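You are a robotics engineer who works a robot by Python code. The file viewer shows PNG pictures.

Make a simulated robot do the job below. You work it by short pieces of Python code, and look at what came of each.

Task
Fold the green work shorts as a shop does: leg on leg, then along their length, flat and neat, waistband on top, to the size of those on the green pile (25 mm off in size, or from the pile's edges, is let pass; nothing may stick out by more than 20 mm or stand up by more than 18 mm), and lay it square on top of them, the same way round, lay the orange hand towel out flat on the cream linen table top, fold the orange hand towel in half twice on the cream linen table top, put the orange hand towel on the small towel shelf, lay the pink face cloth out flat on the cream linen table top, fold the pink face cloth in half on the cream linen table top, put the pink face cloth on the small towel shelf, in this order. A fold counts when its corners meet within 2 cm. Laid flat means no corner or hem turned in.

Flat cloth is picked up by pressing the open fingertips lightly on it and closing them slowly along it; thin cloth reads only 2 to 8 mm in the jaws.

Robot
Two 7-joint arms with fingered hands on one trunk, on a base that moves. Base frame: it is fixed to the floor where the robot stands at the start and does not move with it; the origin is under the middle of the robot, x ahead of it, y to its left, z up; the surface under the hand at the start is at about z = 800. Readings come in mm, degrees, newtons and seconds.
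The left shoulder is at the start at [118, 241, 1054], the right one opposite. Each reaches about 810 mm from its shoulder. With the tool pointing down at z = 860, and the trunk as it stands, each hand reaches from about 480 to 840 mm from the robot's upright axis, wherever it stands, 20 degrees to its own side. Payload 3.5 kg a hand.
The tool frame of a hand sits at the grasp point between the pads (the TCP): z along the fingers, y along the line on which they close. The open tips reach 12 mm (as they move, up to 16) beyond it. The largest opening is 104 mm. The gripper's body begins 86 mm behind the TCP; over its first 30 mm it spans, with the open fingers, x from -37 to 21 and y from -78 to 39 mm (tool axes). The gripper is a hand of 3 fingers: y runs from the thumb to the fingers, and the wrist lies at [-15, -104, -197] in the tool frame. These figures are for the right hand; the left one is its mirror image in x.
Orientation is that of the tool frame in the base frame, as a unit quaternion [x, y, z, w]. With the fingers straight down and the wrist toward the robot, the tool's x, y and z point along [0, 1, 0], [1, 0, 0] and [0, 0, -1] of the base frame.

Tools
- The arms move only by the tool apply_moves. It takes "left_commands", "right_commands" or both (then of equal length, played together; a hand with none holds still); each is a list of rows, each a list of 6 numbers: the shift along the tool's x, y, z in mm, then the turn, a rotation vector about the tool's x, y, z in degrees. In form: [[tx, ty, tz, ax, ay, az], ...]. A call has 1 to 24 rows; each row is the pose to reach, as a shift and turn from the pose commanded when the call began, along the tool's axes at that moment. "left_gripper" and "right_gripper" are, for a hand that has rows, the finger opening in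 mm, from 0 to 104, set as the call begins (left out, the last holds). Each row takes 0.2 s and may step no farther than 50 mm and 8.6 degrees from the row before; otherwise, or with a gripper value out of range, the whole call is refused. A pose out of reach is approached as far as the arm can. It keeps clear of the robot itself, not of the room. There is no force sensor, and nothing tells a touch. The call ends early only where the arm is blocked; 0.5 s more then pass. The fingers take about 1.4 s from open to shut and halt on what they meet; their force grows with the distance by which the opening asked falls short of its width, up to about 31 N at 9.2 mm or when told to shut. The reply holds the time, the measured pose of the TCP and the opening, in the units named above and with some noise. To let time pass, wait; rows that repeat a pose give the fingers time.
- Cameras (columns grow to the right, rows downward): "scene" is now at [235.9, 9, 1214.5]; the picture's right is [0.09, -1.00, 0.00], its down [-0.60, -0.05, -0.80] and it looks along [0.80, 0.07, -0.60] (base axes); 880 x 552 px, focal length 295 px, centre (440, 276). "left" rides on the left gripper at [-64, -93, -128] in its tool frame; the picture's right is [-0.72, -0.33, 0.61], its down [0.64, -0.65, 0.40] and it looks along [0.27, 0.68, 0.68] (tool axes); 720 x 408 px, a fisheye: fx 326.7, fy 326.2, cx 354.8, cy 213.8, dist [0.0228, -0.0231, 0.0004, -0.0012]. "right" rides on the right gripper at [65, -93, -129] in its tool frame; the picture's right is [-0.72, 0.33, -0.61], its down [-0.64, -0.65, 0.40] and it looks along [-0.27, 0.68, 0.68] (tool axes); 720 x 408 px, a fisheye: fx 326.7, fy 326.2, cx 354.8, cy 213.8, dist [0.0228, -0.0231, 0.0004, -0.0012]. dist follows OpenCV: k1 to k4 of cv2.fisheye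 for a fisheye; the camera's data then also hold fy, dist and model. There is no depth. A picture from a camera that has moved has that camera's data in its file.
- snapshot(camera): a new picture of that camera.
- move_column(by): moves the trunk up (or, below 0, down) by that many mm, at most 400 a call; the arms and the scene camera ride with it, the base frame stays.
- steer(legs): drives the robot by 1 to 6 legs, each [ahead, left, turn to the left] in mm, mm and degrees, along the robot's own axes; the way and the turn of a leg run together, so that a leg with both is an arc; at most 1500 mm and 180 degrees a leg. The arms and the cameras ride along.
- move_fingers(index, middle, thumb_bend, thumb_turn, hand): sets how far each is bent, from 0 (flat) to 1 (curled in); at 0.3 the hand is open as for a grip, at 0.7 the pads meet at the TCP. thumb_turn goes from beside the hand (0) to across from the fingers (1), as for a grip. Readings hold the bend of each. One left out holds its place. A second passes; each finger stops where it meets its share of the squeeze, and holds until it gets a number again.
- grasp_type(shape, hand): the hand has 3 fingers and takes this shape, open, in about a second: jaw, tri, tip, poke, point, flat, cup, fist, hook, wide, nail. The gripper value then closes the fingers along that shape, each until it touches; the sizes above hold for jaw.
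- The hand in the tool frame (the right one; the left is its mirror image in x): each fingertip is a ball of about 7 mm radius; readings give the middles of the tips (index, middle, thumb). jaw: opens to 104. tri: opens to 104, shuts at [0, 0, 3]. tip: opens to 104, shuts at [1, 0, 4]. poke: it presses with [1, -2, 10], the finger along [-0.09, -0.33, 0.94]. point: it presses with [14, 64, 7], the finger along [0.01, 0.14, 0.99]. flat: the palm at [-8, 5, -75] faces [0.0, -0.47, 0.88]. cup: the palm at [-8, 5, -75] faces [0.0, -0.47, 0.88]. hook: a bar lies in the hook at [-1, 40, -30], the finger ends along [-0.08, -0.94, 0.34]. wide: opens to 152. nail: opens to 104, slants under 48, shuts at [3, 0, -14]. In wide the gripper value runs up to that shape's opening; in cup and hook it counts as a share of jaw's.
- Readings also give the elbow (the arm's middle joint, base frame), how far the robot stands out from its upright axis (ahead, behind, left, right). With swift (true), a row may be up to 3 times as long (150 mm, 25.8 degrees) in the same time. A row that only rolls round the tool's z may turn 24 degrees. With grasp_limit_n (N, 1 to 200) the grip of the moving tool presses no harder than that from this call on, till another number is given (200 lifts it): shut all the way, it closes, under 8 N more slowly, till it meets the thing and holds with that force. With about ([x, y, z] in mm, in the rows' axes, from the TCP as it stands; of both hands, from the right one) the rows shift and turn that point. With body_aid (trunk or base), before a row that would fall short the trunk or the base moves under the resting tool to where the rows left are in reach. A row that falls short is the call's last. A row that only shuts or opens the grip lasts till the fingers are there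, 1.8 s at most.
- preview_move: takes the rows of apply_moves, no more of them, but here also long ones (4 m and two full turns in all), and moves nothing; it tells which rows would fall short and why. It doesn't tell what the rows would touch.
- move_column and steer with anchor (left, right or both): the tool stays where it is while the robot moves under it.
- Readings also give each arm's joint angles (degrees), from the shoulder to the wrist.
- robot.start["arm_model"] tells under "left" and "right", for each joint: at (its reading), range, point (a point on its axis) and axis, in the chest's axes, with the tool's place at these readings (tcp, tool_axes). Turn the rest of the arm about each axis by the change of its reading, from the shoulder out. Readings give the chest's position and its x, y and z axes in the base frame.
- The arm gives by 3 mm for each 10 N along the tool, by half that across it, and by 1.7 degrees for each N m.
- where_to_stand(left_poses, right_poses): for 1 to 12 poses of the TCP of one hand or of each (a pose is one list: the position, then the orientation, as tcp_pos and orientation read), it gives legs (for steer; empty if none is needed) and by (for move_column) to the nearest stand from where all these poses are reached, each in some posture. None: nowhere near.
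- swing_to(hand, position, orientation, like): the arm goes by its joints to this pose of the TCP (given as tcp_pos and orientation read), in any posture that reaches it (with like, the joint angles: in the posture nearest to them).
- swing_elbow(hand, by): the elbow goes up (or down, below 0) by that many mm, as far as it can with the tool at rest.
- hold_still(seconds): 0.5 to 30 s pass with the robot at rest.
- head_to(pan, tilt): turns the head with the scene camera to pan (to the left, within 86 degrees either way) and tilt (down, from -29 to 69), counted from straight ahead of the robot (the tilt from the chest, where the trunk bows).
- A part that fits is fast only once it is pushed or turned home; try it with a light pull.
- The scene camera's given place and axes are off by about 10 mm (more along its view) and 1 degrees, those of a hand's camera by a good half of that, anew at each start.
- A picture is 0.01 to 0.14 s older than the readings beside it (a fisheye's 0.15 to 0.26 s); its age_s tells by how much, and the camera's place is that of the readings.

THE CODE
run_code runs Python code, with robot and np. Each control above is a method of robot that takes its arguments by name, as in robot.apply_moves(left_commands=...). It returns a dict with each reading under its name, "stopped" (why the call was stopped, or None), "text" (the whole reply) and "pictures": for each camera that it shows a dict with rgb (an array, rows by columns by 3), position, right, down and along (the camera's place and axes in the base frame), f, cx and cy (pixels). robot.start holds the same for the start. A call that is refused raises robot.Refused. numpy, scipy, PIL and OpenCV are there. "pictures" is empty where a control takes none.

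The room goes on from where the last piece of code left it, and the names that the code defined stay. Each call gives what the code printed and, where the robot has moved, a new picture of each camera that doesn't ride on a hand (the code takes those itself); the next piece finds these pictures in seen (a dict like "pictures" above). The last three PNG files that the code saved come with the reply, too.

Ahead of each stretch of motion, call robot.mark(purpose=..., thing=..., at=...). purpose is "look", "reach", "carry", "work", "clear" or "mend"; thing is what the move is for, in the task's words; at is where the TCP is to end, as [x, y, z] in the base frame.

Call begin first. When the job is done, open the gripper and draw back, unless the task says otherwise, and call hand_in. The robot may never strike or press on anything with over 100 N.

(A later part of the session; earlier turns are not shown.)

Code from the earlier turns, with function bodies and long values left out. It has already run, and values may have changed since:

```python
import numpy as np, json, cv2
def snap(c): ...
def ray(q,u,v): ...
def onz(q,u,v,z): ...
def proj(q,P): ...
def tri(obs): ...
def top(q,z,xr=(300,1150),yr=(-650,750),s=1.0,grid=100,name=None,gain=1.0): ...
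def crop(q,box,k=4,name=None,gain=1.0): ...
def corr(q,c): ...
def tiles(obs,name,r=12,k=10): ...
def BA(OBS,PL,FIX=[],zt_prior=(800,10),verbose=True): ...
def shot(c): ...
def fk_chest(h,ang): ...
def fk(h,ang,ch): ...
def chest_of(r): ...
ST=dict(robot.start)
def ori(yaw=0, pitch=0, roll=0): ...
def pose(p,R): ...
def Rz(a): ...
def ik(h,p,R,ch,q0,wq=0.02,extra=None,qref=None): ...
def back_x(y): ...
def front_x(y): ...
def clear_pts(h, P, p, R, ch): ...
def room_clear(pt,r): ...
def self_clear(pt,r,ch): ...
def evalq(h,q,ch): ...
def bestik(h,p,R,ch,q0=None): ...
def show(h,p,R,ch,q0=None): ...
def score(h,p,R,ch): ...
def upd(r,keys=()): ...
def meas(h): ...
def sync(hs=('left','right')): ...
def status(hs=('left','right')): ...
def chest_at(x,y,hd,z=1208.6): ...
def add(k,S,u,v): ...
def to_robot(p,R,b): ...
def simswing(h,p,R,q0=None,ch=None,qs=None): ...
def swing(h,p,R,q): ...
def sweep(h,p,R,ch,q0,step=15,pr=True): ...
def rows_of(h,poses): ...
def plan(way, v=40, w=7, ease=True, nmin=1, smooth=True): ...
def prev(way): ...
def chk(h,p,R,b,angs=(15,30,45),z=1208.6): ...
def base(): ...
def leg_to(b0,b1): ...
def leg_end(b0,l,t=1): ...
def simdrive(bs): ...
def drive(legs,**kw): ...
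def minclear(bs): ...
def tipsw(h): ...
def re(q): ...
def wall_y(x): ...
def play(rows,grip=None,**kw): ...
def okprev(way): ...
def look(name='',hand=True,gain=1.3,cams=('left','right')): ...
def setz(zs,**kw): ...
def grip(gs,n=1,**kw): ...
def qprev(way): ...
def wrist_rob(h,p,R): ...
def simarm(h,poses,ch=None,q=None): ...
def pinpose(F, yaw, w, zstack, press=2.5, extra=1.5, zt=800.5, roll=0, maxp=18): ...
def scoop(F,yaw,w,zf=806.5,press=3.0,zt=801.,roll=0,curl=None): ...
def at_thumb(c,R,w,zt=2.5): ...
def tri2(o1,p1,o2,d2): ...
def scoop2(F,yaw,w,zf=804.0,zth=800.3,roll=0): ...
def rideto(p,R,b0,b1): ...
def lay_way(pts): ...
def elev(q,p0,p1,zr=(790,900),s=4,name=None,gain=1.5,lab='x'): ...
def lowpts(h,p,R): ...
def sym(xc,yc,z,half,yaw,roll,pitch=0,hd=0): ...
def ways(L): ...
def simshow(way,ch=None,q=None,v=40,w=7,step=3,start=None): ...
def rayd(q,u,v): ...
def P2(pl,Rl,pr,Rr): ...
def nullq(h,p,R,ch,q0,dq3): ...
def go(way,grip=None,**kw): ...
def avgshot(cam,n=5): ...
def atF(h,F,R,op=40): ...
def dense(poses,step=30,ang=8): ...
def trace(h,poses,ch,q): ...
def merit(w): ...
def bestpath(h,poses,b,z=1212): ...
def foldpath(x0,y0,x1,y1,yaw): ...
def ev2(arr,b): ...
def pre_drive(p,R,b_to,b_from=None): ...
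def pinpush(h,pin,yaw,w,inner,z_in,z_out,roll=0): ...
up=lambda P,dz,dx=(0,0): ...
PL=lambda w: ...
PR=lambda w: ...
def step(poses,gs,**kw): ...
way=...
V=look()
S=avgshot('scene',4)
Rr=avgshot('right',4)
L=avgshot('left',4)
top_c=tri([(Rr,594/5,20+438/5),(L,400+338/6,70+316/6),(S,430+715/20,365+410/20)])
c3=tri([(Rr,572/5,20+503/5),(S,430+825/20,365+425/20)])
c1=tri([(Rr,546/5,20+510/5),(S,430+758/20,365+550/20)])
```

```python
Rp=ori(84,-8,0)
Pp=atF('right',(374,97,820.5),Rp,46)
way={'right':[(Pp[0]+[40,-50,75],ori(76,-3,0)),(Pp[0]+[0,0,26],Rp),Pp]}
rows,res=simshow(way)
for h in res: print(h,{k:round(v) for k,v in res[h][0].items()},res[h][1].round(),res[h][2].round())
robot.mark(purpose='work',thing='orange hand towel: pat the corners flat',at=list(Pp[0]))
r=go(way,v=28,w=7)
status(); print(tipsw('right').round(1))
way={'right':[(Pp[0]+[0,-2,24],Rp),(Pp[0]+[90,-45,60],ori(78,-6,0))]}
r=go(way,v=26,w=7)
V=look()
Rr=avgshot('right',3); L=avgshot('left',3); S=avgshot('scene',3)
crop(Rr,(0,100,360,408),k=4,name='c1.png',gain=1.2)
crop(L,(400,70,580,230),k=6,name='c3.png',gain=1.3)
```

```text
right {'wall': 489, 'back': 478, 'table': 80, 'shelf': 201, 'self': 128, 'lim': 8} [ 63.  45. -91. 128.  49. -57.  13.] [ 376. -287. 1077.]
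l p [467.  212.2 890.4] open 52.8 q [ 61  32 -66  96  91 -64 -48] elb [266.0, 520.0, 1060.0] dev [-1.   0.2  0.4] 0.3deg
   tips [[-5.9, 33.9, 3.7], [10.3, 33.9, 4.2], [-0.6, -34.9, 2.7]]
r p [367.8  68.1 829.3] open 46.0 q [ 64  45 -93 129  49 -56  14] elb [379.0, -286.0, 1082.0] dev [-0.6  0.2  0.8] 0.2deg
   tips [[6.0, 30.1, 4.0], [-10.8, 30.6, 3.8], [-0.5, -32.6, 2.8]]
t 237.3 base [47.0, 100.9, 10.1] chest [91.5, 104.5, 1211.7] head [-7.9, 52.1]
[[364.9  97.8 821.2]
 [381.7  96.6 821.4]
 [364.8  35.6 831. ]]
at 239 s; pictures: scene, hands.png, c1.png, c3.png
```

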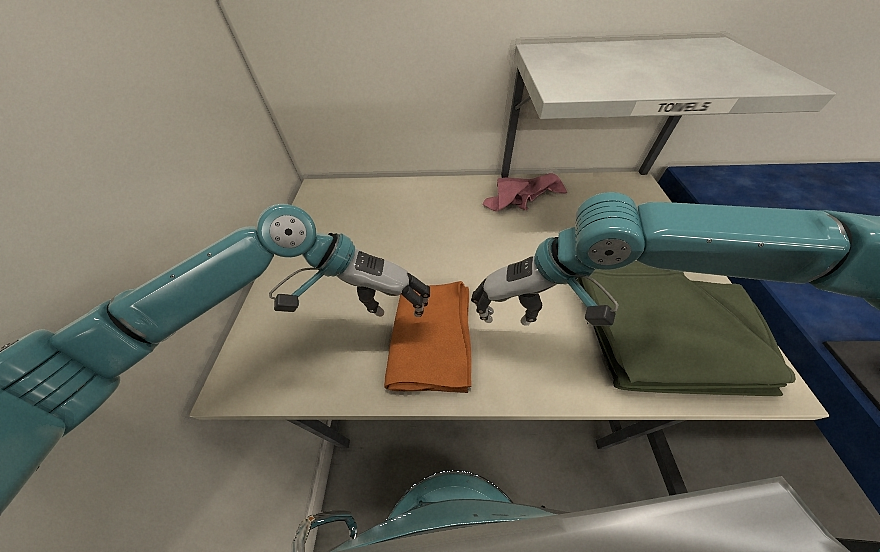

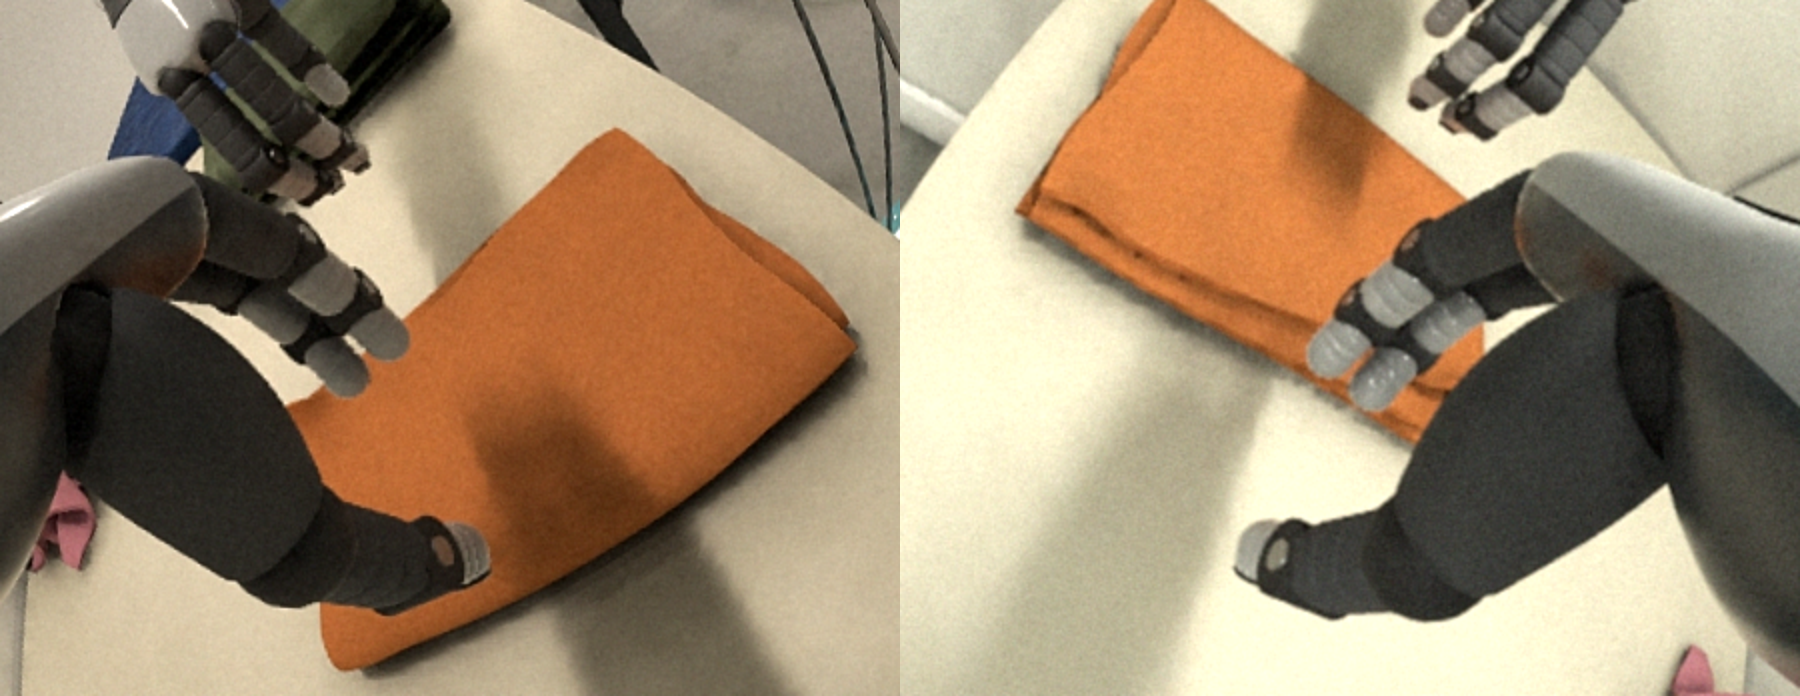

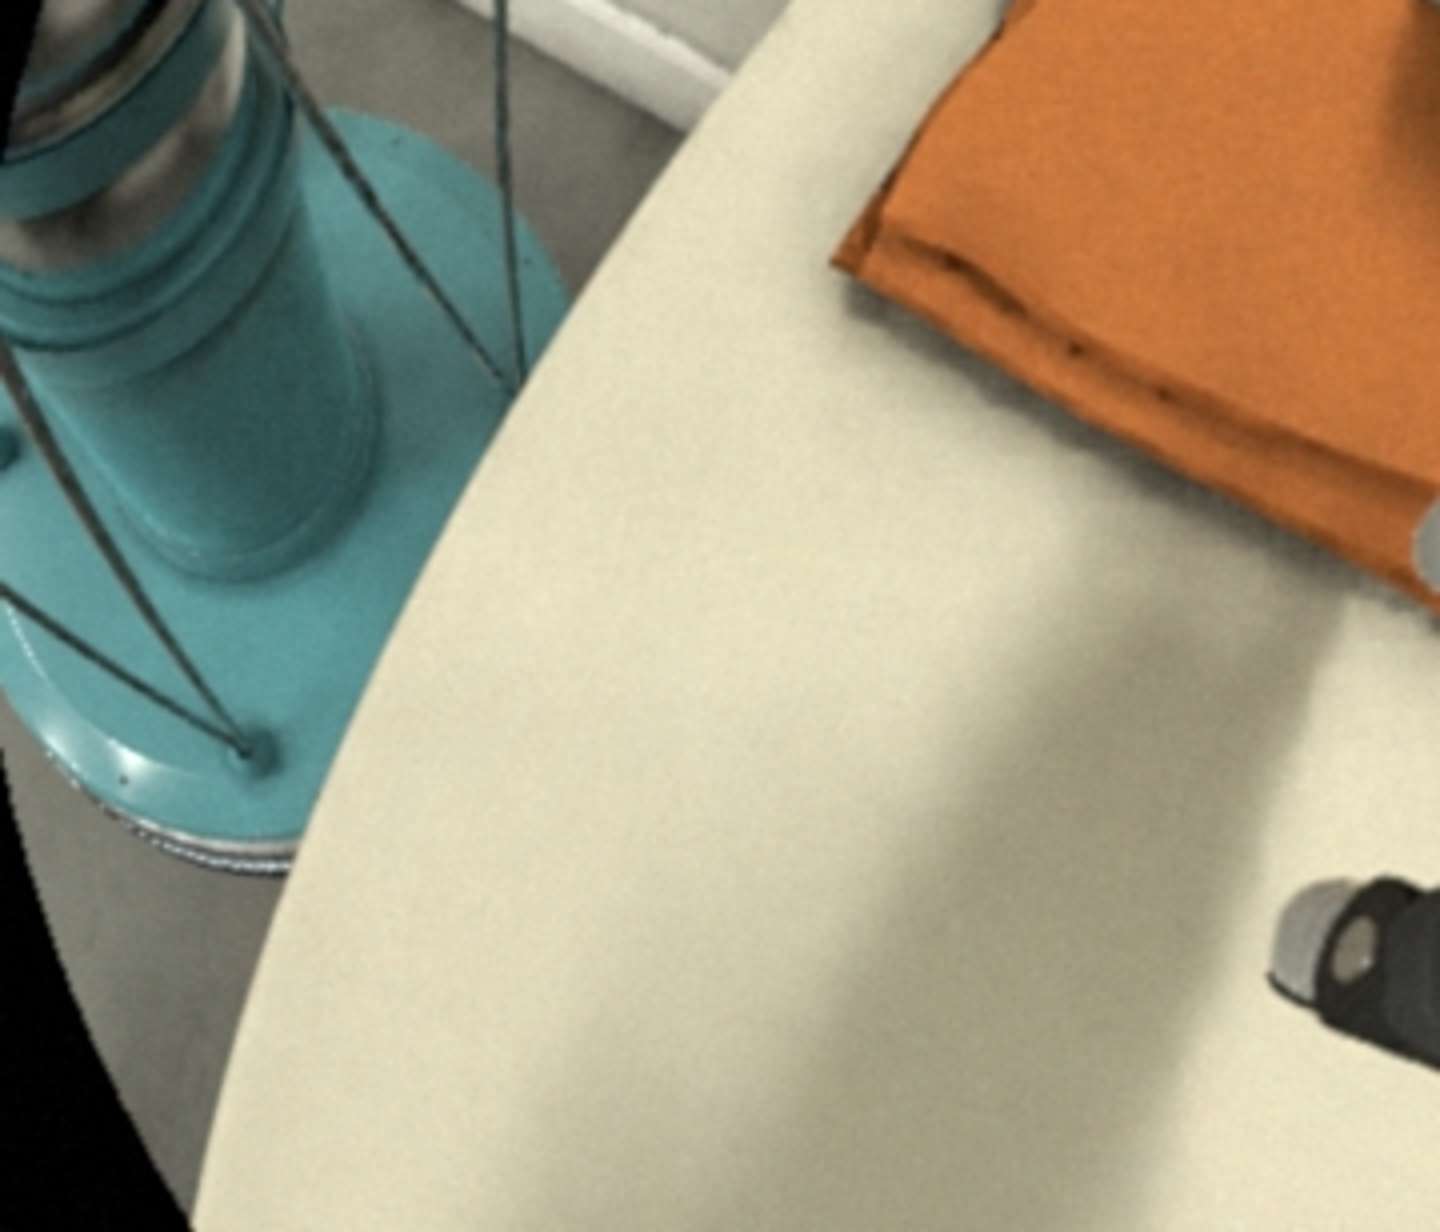

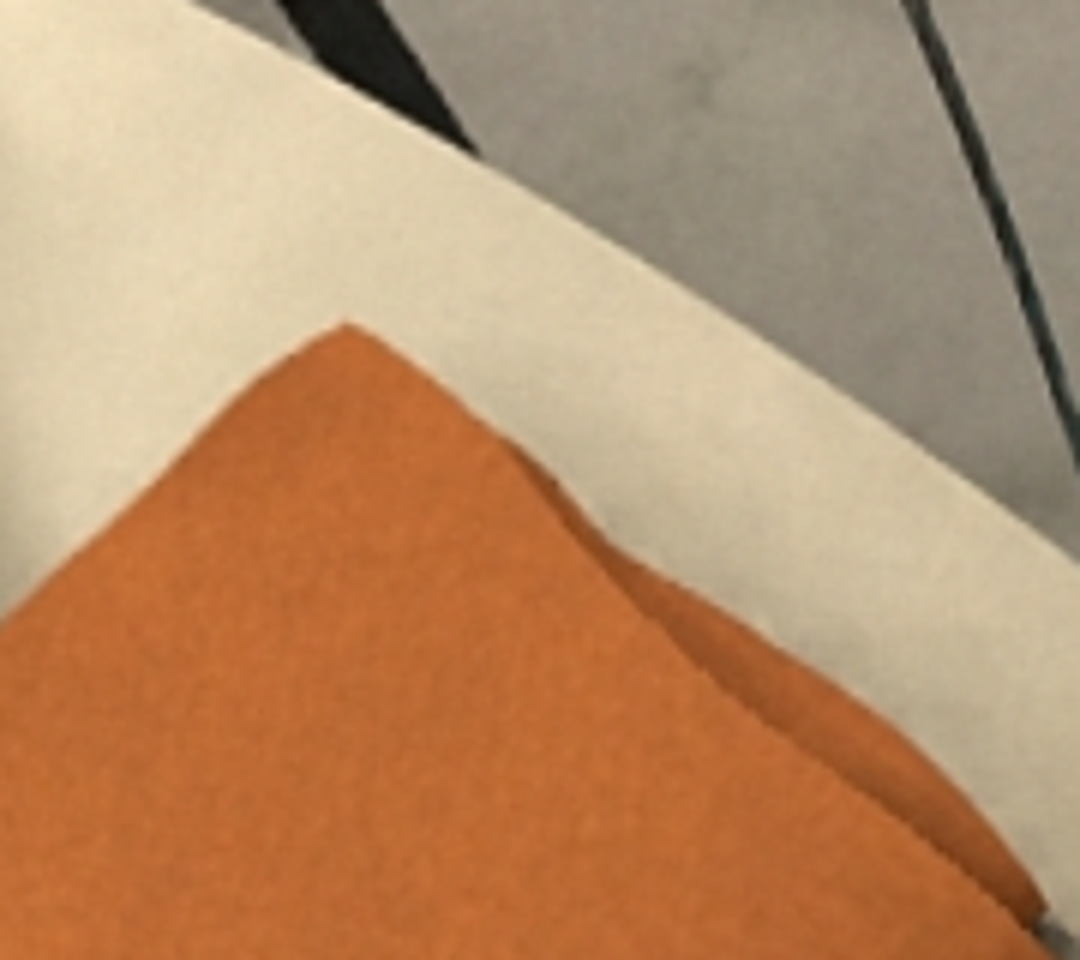

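```python
Rp=ori(80,-8,0)
Pp=atF('right',(565,103,821.5),Rp,46)
way={'right':[(Pp[0]+[-15,-5,45],Rp),(Pp[0]+[0,0,24],Rp),Pp]}
robot.mark(purpose='work',thing='orange hand towel: pat the corners flat',at=list(Pp[0]))
r=go(way,v=26,w=7)
status(); print(tipsw('right').round(1))
robot.mark(purpose='clear',thing='orange hand towel',at=[530,-90,930])
way={'right':[(Pp[0]+[0,-2,26],Rp),((545,-10,900),ori(72,-2,0)),((530,-90,930),ori(60,4,0))]}
r=go(way,v=30,w=7)
status()
V=look()
Rr=avgshot('right',3); L=avgshot('left',3); S=avgshot('scene',3)
crop(Rr,(0,20,360,220),k=4,name='c1.png',gain=1.2)
top(S,810,xr=(320,620),yr=(20,320),s=3.5,grid=20,name='t.png',gain=1.3)
```

```text
l p [467.1 212.2 890.3] open 52.8 q [ 61  32 -66  96  91 -64 -48] elb [266.0, 520.0, 1060.0] dev [-0.9  0.2  0.3] 0.2deg
   tips [[-5.9, 33.9, 3.7], [10.3, 33.9, 4.2], [-0.6, -34.9, 2.7]]
r p [557.   74.4 830.9] open 45.8 q [ 72  35 -86  88  80 -52 -20] elb [415.0, -236.0, 1102.0] dev [-0.4 -0.   1.4] 0.2deg
   tips [[6.3, 29.5, 3.9], [-10.8, 30.6, 3.8], [-0.5, -32.6, 2.8]]
t 241.2 base [47.0, 100.9, 10.1] chest [91.4, 104.5, 1212.0] head [-7.9, 52.1]
[[555.8 103.8 823. ]
 [572.8 101.9 822.9]
 [551.8  42.1 832.6]]
l p [467.1 212.3 890.1] open 52.8 q [ 61  32 -66  96  91 -64 -48] elb [266.0, 521.0, 1060.0] dev [-0.9  0.3  0.1] 0.2deg
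   tips [[-5.9, 33.9, 3.7], [10.3, 33.9, 4.2], [-0.6, -34.9, 2.7]]
r p [528.6 -89.6 930.5] open 46.2 q [ 70  77 -78 118  87 -40 -13] elb [290.1, -396.0, 1171.0] dev [-1.4  0.4  0.5] 0.2deg
   tips [[6.0, 30.4, 4.8], [-10.8, 30.6, 3.8], [-0.5, -32.6, 2.8]]
t 243.5 base [47.0, 100.9, 10.1] chest [91.8, 104.6, 1211.2] head [-7.9, 52.1]
at 243 s; pictures: scene, hands.png, c1.png, t.png
```

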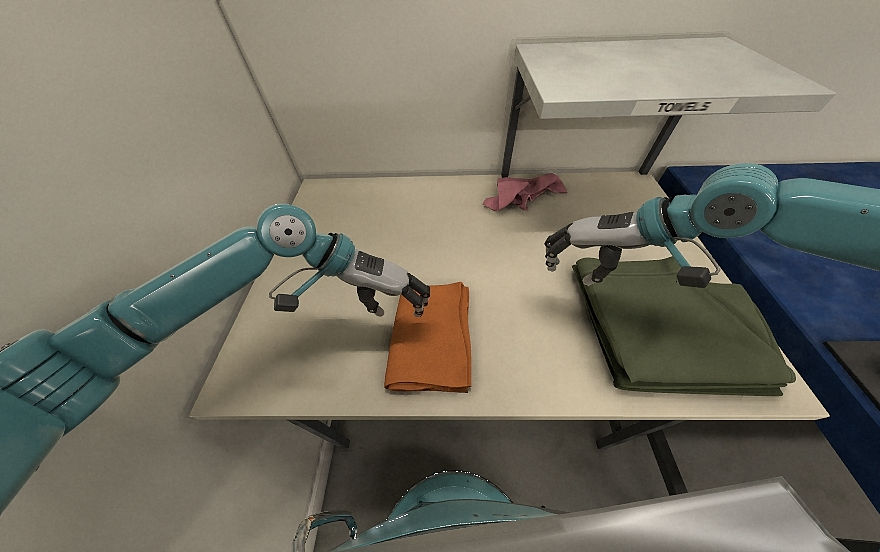

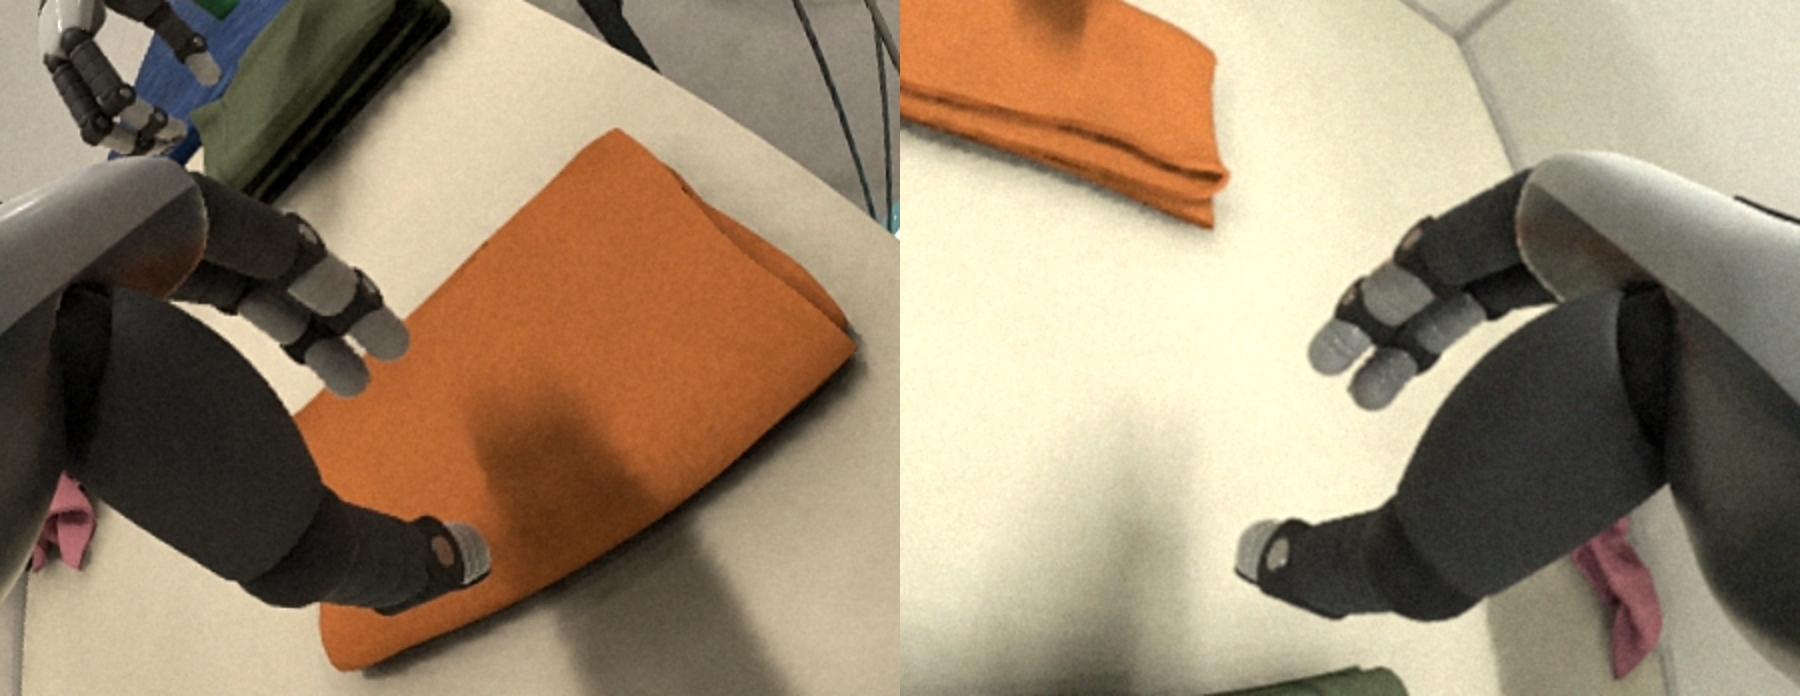

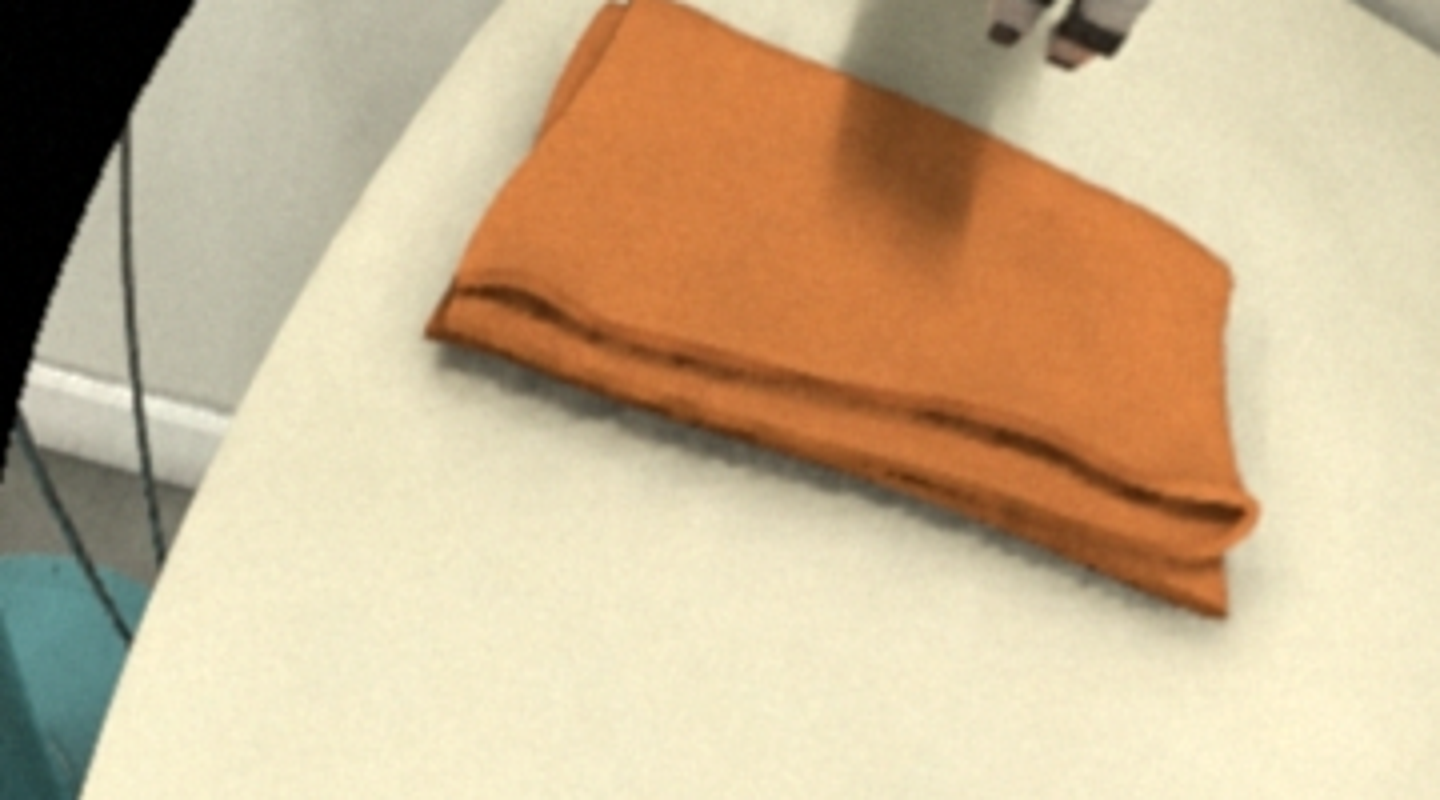

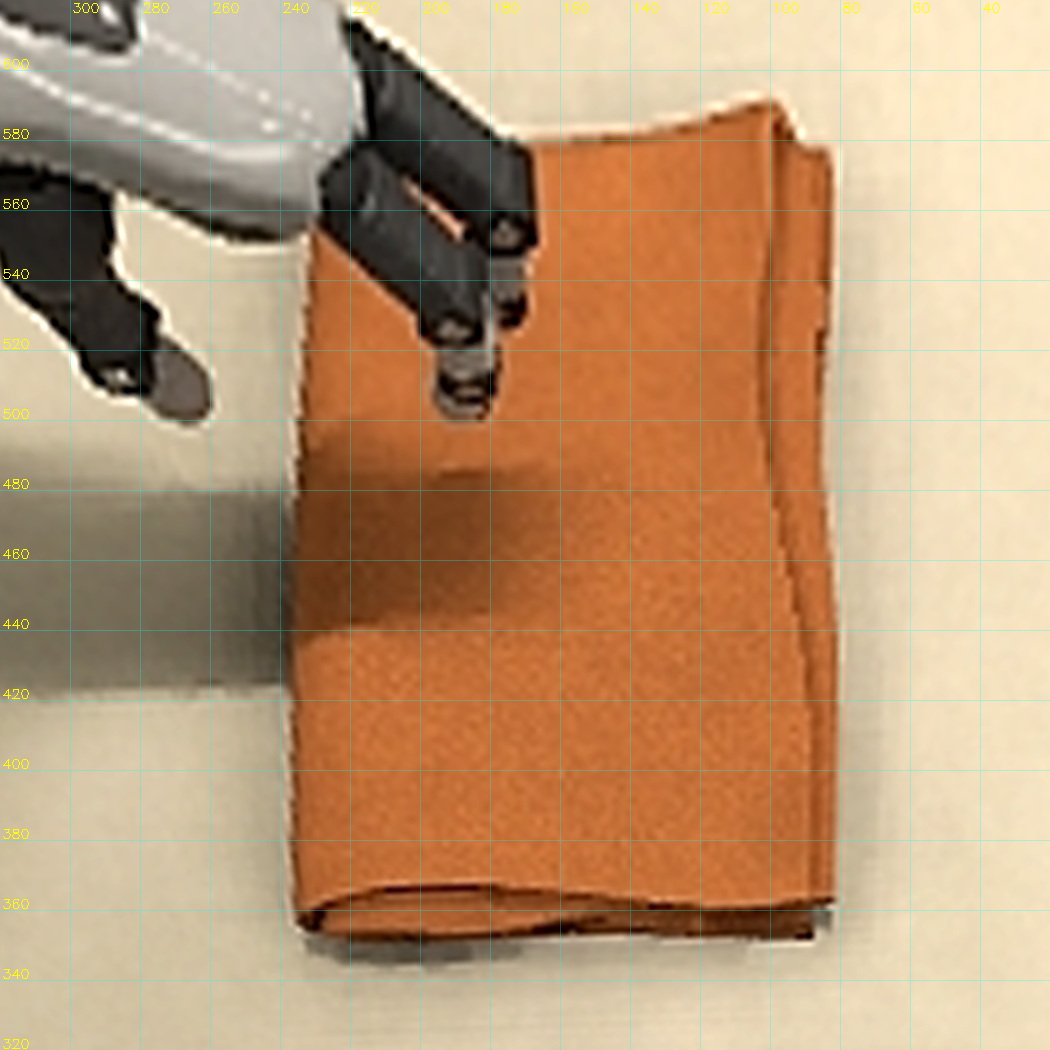

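```python
pinT=(411,143)
PT=lambda w:pinpush('left',pinT,0,w,'fingers',821.5,807.2)
for w in (52,30,18): 
    p,R=PT(w); print(w,p.round(1),np.degrees(np.arcsin(R[0,2])).round(1))
pick=[(PT(52)[0]+[10,0,70],PT(52)[1]),PT(52),PT(24),((430,143,880),ori(0,25,0)),((520,143,1060),ori(0,35,0))]
for b in [(30,-100,0),(10,-100,0),(10,-60,0),(20,-140,0)]:
    m,w,qs=bestpath('left',pick,b); print(b,round(m),{k:round(v) for k,v in w.items()},qs[0].round())
lay=[((700,-100,1370),ori(0,45,0)),((975,-115,1350),ori(0,50,0)),((940,-115,1290),ori(0,45,0)),((850,-115,1200),ori(0,34,0)),((790,-115,1152),ori(0,28,0))]
for b,z in [((190,-180,0),1212),((190,-180,0),1330),((180,-250,0),1212),((180,-250,0),1330)]:
    m,w,qs=bestpath('left',lay,b,z); print(b,z,round(m),{k:round(v) for k,v in w.items()},qs[0].round())
```

```text
52 [378.  140.5 817.6] 13.4
30 [389.  140.5 817.5] 20.3
18 [395.1 140.5 817.4] 28.2
(30, -100, 0) -549 {'wall': 112, 'back': 515, 'table': 52, 'shelf': 282, 'self': 157, 'lim': 0, 'err': -29, 'j4': 134} [ 27.  71. -64. 144.  -5. -69.  84.]
(10, -100, 0) -158 {'wall': 120, 'back': 517, 'table': 52, 'shelf': 283, 'self': 172, 'lim': 0, 'err': -10, 'j4': 132} [ 20.  66. -52. 144.  -1. -72.  76.]
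(10, -60, 0) -122 {'wall': 346, 'back': 517, 'table': 52, 'shelf': 283, 'self': -13, 'lim': 0, 'err': -8, 'j4': 131} [-13. -23.   3. 144.  -5. -72. -21.]
(20, -140, 0) -206 {'wall': 235, 'back': 517, 'table': 52, 'shelf': 283, 'self': 143, 'lim': 0, 'err': -12, 'j4': 132} [-19.  39.   1. 144.  11. -64.  33.]
(190, -180, 0) 1212 1 {'wall': 472, 'back': 84, 'table': 184, 'shelf': 52, 'self': 79, 'lim': 1, 'err': 0, 'j4': 44} [  83.  -16.  -19.  116.  -18. -114.   10.]
(190, -180, 0) 1330 9 {'wall': 471, 'back': 84, 'table': 255, 'shelf': 52, 'self': 78, 'lim': 10, 'err': 0, 'j4': 33} [ 51. -13. -23. 123. -22. -96.  12.]
(180, -250, 0) 1212 3 {'wall': 460, 'back': 84, 'table': 236, 'shelf': 52, 'self': 117, 'lim': 3, 'err': 0, 'j4': 48} [  92.   18.  -30.  120.   19. -112.   38.]
(180, -250, 0) 1330 12 {'wall': 540, 'back': 84, 'table': 249, 'shelf': 52, 'self': 92, 'lim': 17, 'err': 0, 'j4': 38} [ 51.  -5. -13. 126. -11. -96.   8.]
at 243 s; pictures: none, as the robot has not moved
```

```python
pick=[(PT(52)[0]+[20,0,60],PT(52)[1]),PT(52),PT(24),((430,143,865),ori(0,20,0)),((560,143,1050),ori(0,15,0))]
for b in [(30,-100,0),(30,-130,0),(20,-70,0)]:
    for z in (1212,1332):
        m,w,qs=bestpath('left',pick,b,z); print(b,z,round(m),{k:round(v) for k,v in w.items()},qs[0].round())
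print(ST['chest axes'],ST['trunk travel left (down, up)'])
```

```text
(30, -100, 0) 1212 -153 {'wall': 130, 'back': 452, 'table': 52, 'shelf': 231, 'self': 162, 'lim': 0, 'err': -10, 'j4': 126} [  5.  62. -39. 144.  -5. -71.  70.]
(30, -100, 0) 1332 26 {'wall': 172, 'back': 452, 'table': 52, 'shelf': 231, 'self': 162, 'lim': 26, 'err': 0, 'j4': 102} [ -1.  49. -45. 118. -16. -54.  71.]
(30, -130, 0) 1212 -62 {'wall': 216, 'back': 452, 'table': 52, 'shelf': 231, 'self': 149, 'lim': 0, 'err': -5, 'j4': 125} [-18.  41.  -5. 144.   5. -65.  39.]
(30, -130, 0) 1332 27 {'wall': 190, 'back': 452, 'table': 52, 'shelf': 231, 'self': 161, 'lim': 27, 'err': 0, 'j4': 101} [ -5.  52. -39. 117. -13. -48.  70.]
(20, -70, 0) 1212 0 {'wall': 339, 'back': 452, 'table': 52, 'shelf': 231, 'self': 84, 'lim': 0, 'err': -1, 'j4': 124} [-14.   2.  -5. 144.  -4. -73.   5.]
(20, -70, 0) 1332 28 {'wall': 162, 'back': 452, 'table': 52, 'shelf': 231, 'self': 157, 'lim': 28, 'err': 0, 'j4': 101} [  4.  44. -49. 116. -16. -58.  70.]
[[0.9772, 0.1731, -0.1232], [-0.1745, 0.9847, 0.0], [0.1213, 0.0215, 0.9924]] [-306.0, 448.0]
at 243 s; pictures: none, as the robot has not moved
```

```python
m,w,qs=bestpath('left',pick,tuple(base()),1332); print(round(m),{k:round(v) for k,v in w.items()},qs[0].round())
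robot.mark(purpose='reach',thing='orange hand towel: near edge, to carry it',at=list(PT(52)[0]))
r=robot.swing_elbow(hand='left',by=-70); upd(r)
status()
r=robot.move_column(by=120,anchor='left'); upd(r); sync()
status(); print(ST['chest axes'])
way={'left':[((430,175,890),ori(-45,10,0))]+pick}
print(qprev(way))
rows,res=simshow(way)
for h in res: print(h,{k:round(v) for k,v in res[h][0].items()},res[h][1].round(),res[h][2].round())
```

```text
2 {'wall': 125, 'back': 452, 'table': 52, 'shelf': 231, 'self': 63, 'lim': 26, 'err': 0, 'j4': 87} [ 19.  14. -73. 102. -25. -73.  70.]
l p [467.1 212.  889.9] open 53.2 q [ 45  21 -40  96  75 -84 -50] elb [243.0, 468.0, 994.0] dev [-0.9  0.  -0.1] 0.4deg
   tips [[-5.9, 33.9, 3.7], [10.3, 33.9, 4.2], [-0.6, -34.9, 2.7]]
r p [528.9 -89.7 930.4] open 46.2 q [ 70  77 -78 118  86 -40 -13] elb [290.1, -396.0, 1171.0] dev [-1.1  0.3  0.4] 0.1deg
   tips [[6.0, 30.4, 4.8], [-10.8, 30.6, 3.8], [-0.5, -32.6, 2.8]]
t 244.5 base [47.0, 100.9, 10.1] chest [91.7, 104.4, 1211.8] head [-7.9, 52.1]
l p [467.5 211.5 889.9] open 53.2 q [ 38  15 -44  72  74 -73 -71] elb [216.0, 433.0, 1099.0] dev [0. 0. 0.] 0.0deg
   tips [[-5.9, 33.9, 3.7], [10.3, 33.9, 4.2], [-0.6, -34.9, 2.7]]
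r p [ 528.8  -90.4 1049.9] open 46.2 q [ 45  69 -50 112  84 -50 -17] elb [273.0, -386.0, 1247.0] dev [0. 0. 0.] 0.0deg
   tips [[6.0, 30.4, 4.8], [-10.8, 30.6, 3.8], [-0.5, -32.6, 2.8]]
t 246.9 base [47.0, 100.9, 10.1] chest [65.7, 100.0, 1330.7] head [-7.9, 52.1]
[[0.9835, 0.1742, -0.0495], [-0.1744, 0.9847, 0.0], [0.0488, 0.0087, 0.9988]]
(True, 'every row is in reach')
left {'wall': 85, 'back': 452, 'table': 55, 'shelf': 231, 'self': -17, 'lim': 0} [ 21. -23. -27.  98. -26. -74.  14.] [ 174.  232. 1079.]
at 247 s; pictures: scene
```

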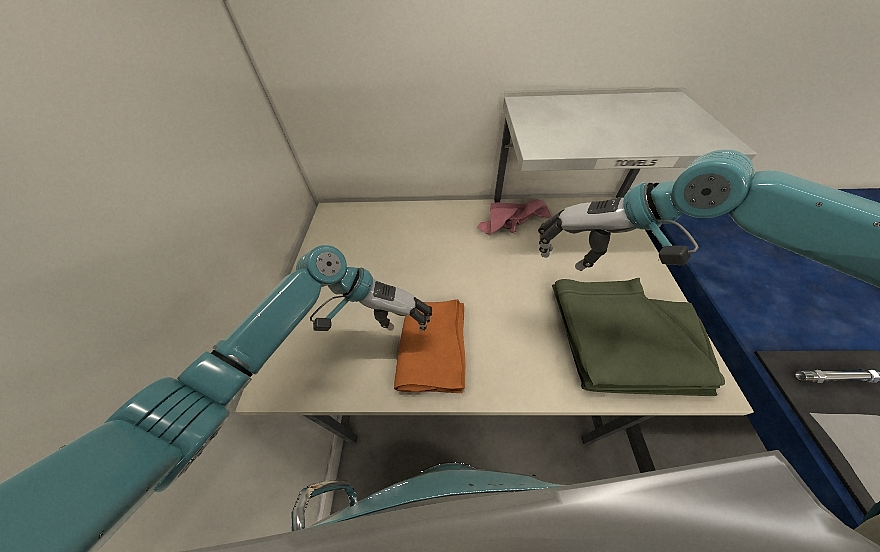

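```python
c_now=chest_of(ST); print(type(c_now),[np.round(x,3) for x in c_now] if isinstance(c_now,tuple) else c_now)
print([np.round(x,3) for x in chest_at(47,100.9,10.1,1330.7)])
legs=simdrive([np.array([50,-105,0.])])
r=drive(legs,anchor='left')
status()
way={'left':[((432,178,892),ori(-45,10,0))]+pick}
print(qprev(way))
rows,res=simshow(way)
for h in res: print(h,{k:round(v) for k,v in res[h][0].items()},res[h][1].round(),res[h][2].round())
```

```text
<class 'tuple'> [array([  65.7,  100. , 1330.7]), array([[ 0.984, -0.174,  0.049],
       [ 0.174,  0.985,  0.009],
       [-0.05 ,  0.   ,  0.999]])]
[array([  47.922,  101.064, 1330.7  ]), array([[ 0.984, -0.175,  0.003],
       [ 0.175,  0.985,  0.   ],
       [-0.003,  0.   ,  1.   ]])]
[[ -15. -206.  -10.]] {'lwall': 95}
l p [467.1 213.1 890.2] open 53.2 q [ 26  44 -25  70  92 -81 -92] elb [203.0, 331.0, 1133.0] dev [0. 0. 0.] 0.0deg
   tips [[-5.9, 33.9, 3.7], [10.3, 33.9, 4.2], [-0.6, -34.9, 2.7]]
r p [ 492.6 -376.6 1050.4] open 46.2 q [ 45  69 -50 112  84 -50 -17] elb [190.0, -623.0, 1247.0] dev [0. 0. 0.] 0.0deg
   tips [[6.0, 30.4, 4.8], [-10.8, 30.6, 3.8], [-0.5, -32.6, 2.8]]
t 251.8 base [50.7, -111.2, 0.2] chest [68.9, -109.3, 1330.6] head [-7.9, 52.1]
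(True, 'every row is in reach')
left {'wall': 168, 'back': 452, 'table': 55, 'shelf': 231, 'self': 94, 'lim': 21} [ 16.  10.  -1. 120.   7. -81.   6.] [ 184.  183. 1047.]
at 252 s; pictures: scene
```

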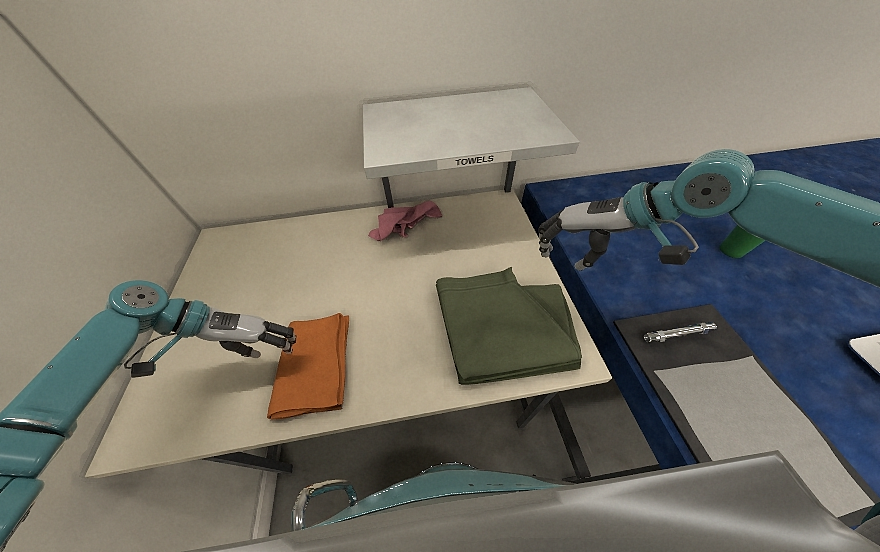

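```python
way={'left':[((432,178,892),ori(-45,10,0)),(PT(52)[0]+[6,0,42],PT(52)[1])]}
r=go(way,grip={'left':52},v=30,w=8)
status()
V=look(cams=('left',)) if False else look()
top(V['left'],808,xr=(320,440),yr=(70,250),s=6,grid=20,name='t.png',gain=1.4)
```

```text
l p [383.8 140.6 860. ] open 52.8 q [-28   7   1 121   2 -39   5] elb [-41.0, 166.0, 1059.0] dev [-0.2  0.1  0.4] 0.3deg
   tips [[-6.2, 33.0, 3.7], [11.1, 32.3, 3.7], [0.3, -33.7, 2.9]]
r p [ 492.8 -376.8 1050.3] open 46.2 q [ 45  69 -50 112  84 -50 -17] elb [190.0, -623.0, 1247.0] dev [ 0.2 -0.2 -0.1] 0.0deg
   tips [[6.0, 30.4, 4.8], [-10.8, 30.6, 3.8], [-0.5, -32.6, 2.8]]
t 254.7 base [50.7, -111.2, 0.2] chest [69.0, -109.5, 1331.4] head [-7.9, 52.1]
at 255 s; pictures: scene, hands.png, t.png
```

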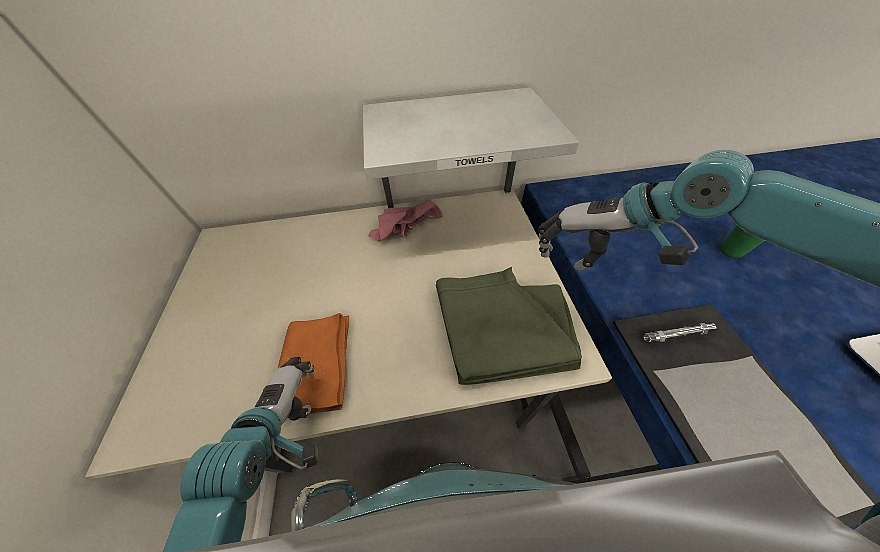

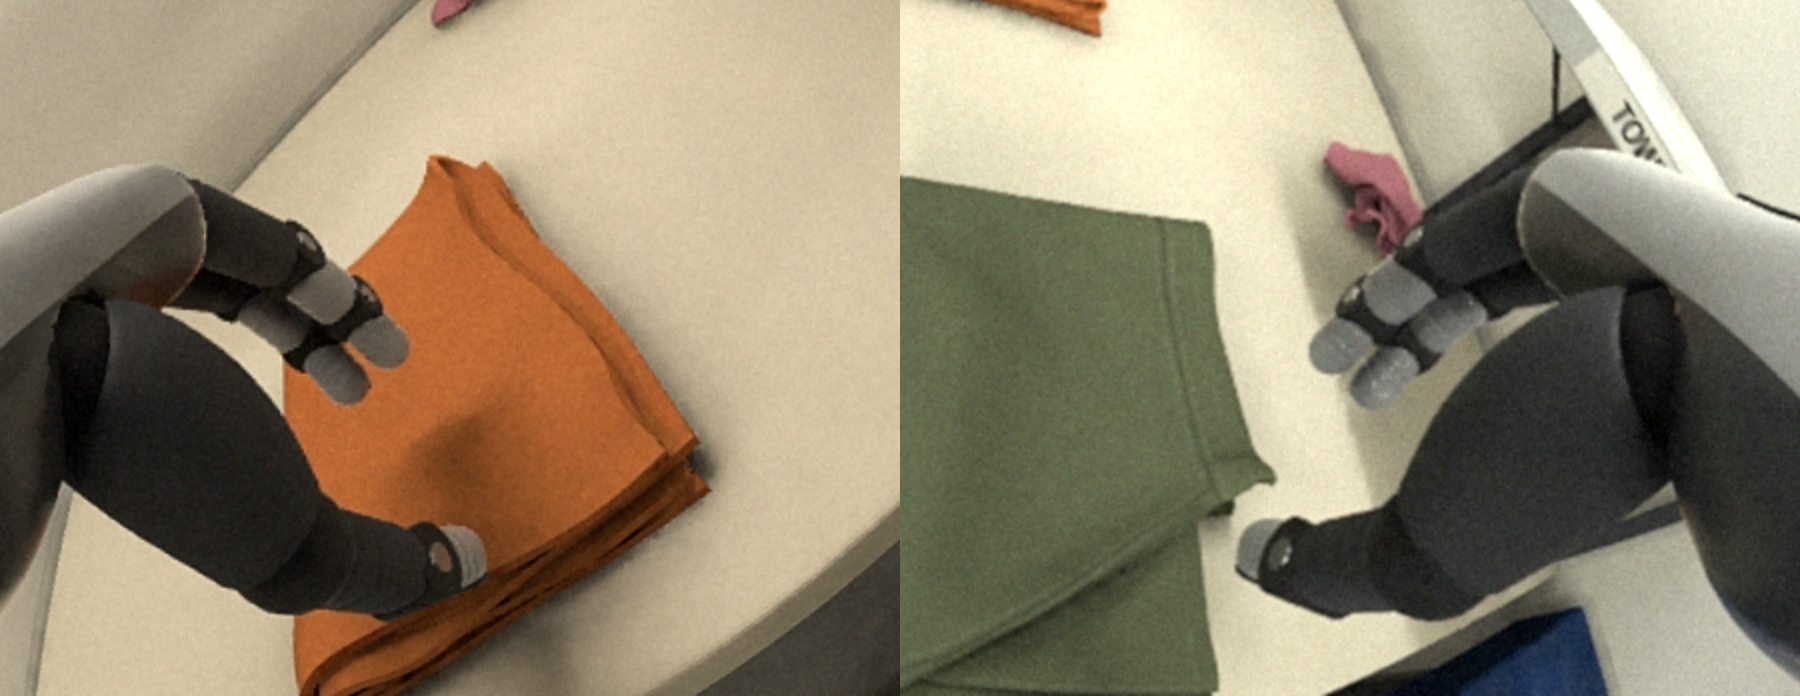

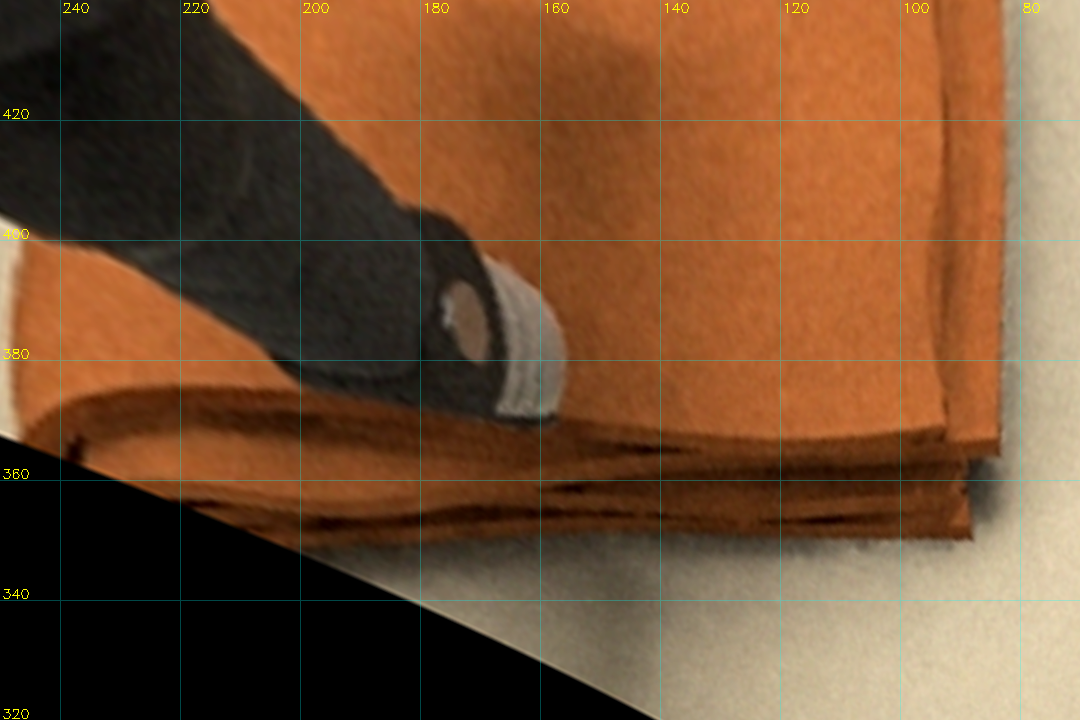

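```python
pinT=(411,147)
PT=lambda w:pinpush('left',pinT,0,w,'fingers',821.0,807.0)
r=go({'left':[(PT(54)[0]+[0,0,18],PT(54)[1]),PT(54)]},grip={'left':54},v=16,w=6)
status(); print(tipsw('left').round(1))
for w in (47,40,33):
    r=step({'left':PT(w)},{'left':w})
    print(w,ST['left_opening'],tipsw('left').round(1).tolist())
V=look()
```

```text
l p [377.1 144.4 820.1] open 54.0 q [-28  12  -4 113  -4 -32  16] elb [-36.0, 194.0, 1061.0] dev [ 0.1 -0.1  2.8] 0.2deg
   tips [[-6.0, 33.8, 4.0], [10.8, 34.2, 4.4], [0.3, -34.9, 3.0]]
r p [ 492.4 -376.8 1050.1] open 46.2 q [ 45  69 -50 112  84 -50 -17] elb [190.0, -623.0, 1246.0] dev [-0.2 -0.2 -0.3] 0.0deg
   tips [[6.0, 30.4, 4.8], [-10.8, 30.6, 3.8], [-0.5, -32.6, 2.8]]
t 256.3 base [50.7, -111.2, 0.2] chest [68.8, -109.6, 1330.1] head [-7.9, 52.1]
[[410.9 138.4 823.7]
 [411.4 155.2 823.4]
 [343.7 144.7 809.4]]
47 40.0 [[406.8, 138.0, 821.7], [410.8, 155.4, 822.2], [363.9, 142.7, 812.9]]
40 38.2 [[409.7, 138.0, 822.4], [410.1, 155.6, 823.0], [360.7, 144.4, 809.9]]
33 30.2 [[408.4, 137.4, 821.0], [410.6, 154.8, 821.8], [376.1, 143.2, 814.1]]
at 259 s; pictures: scene, hands.png
```

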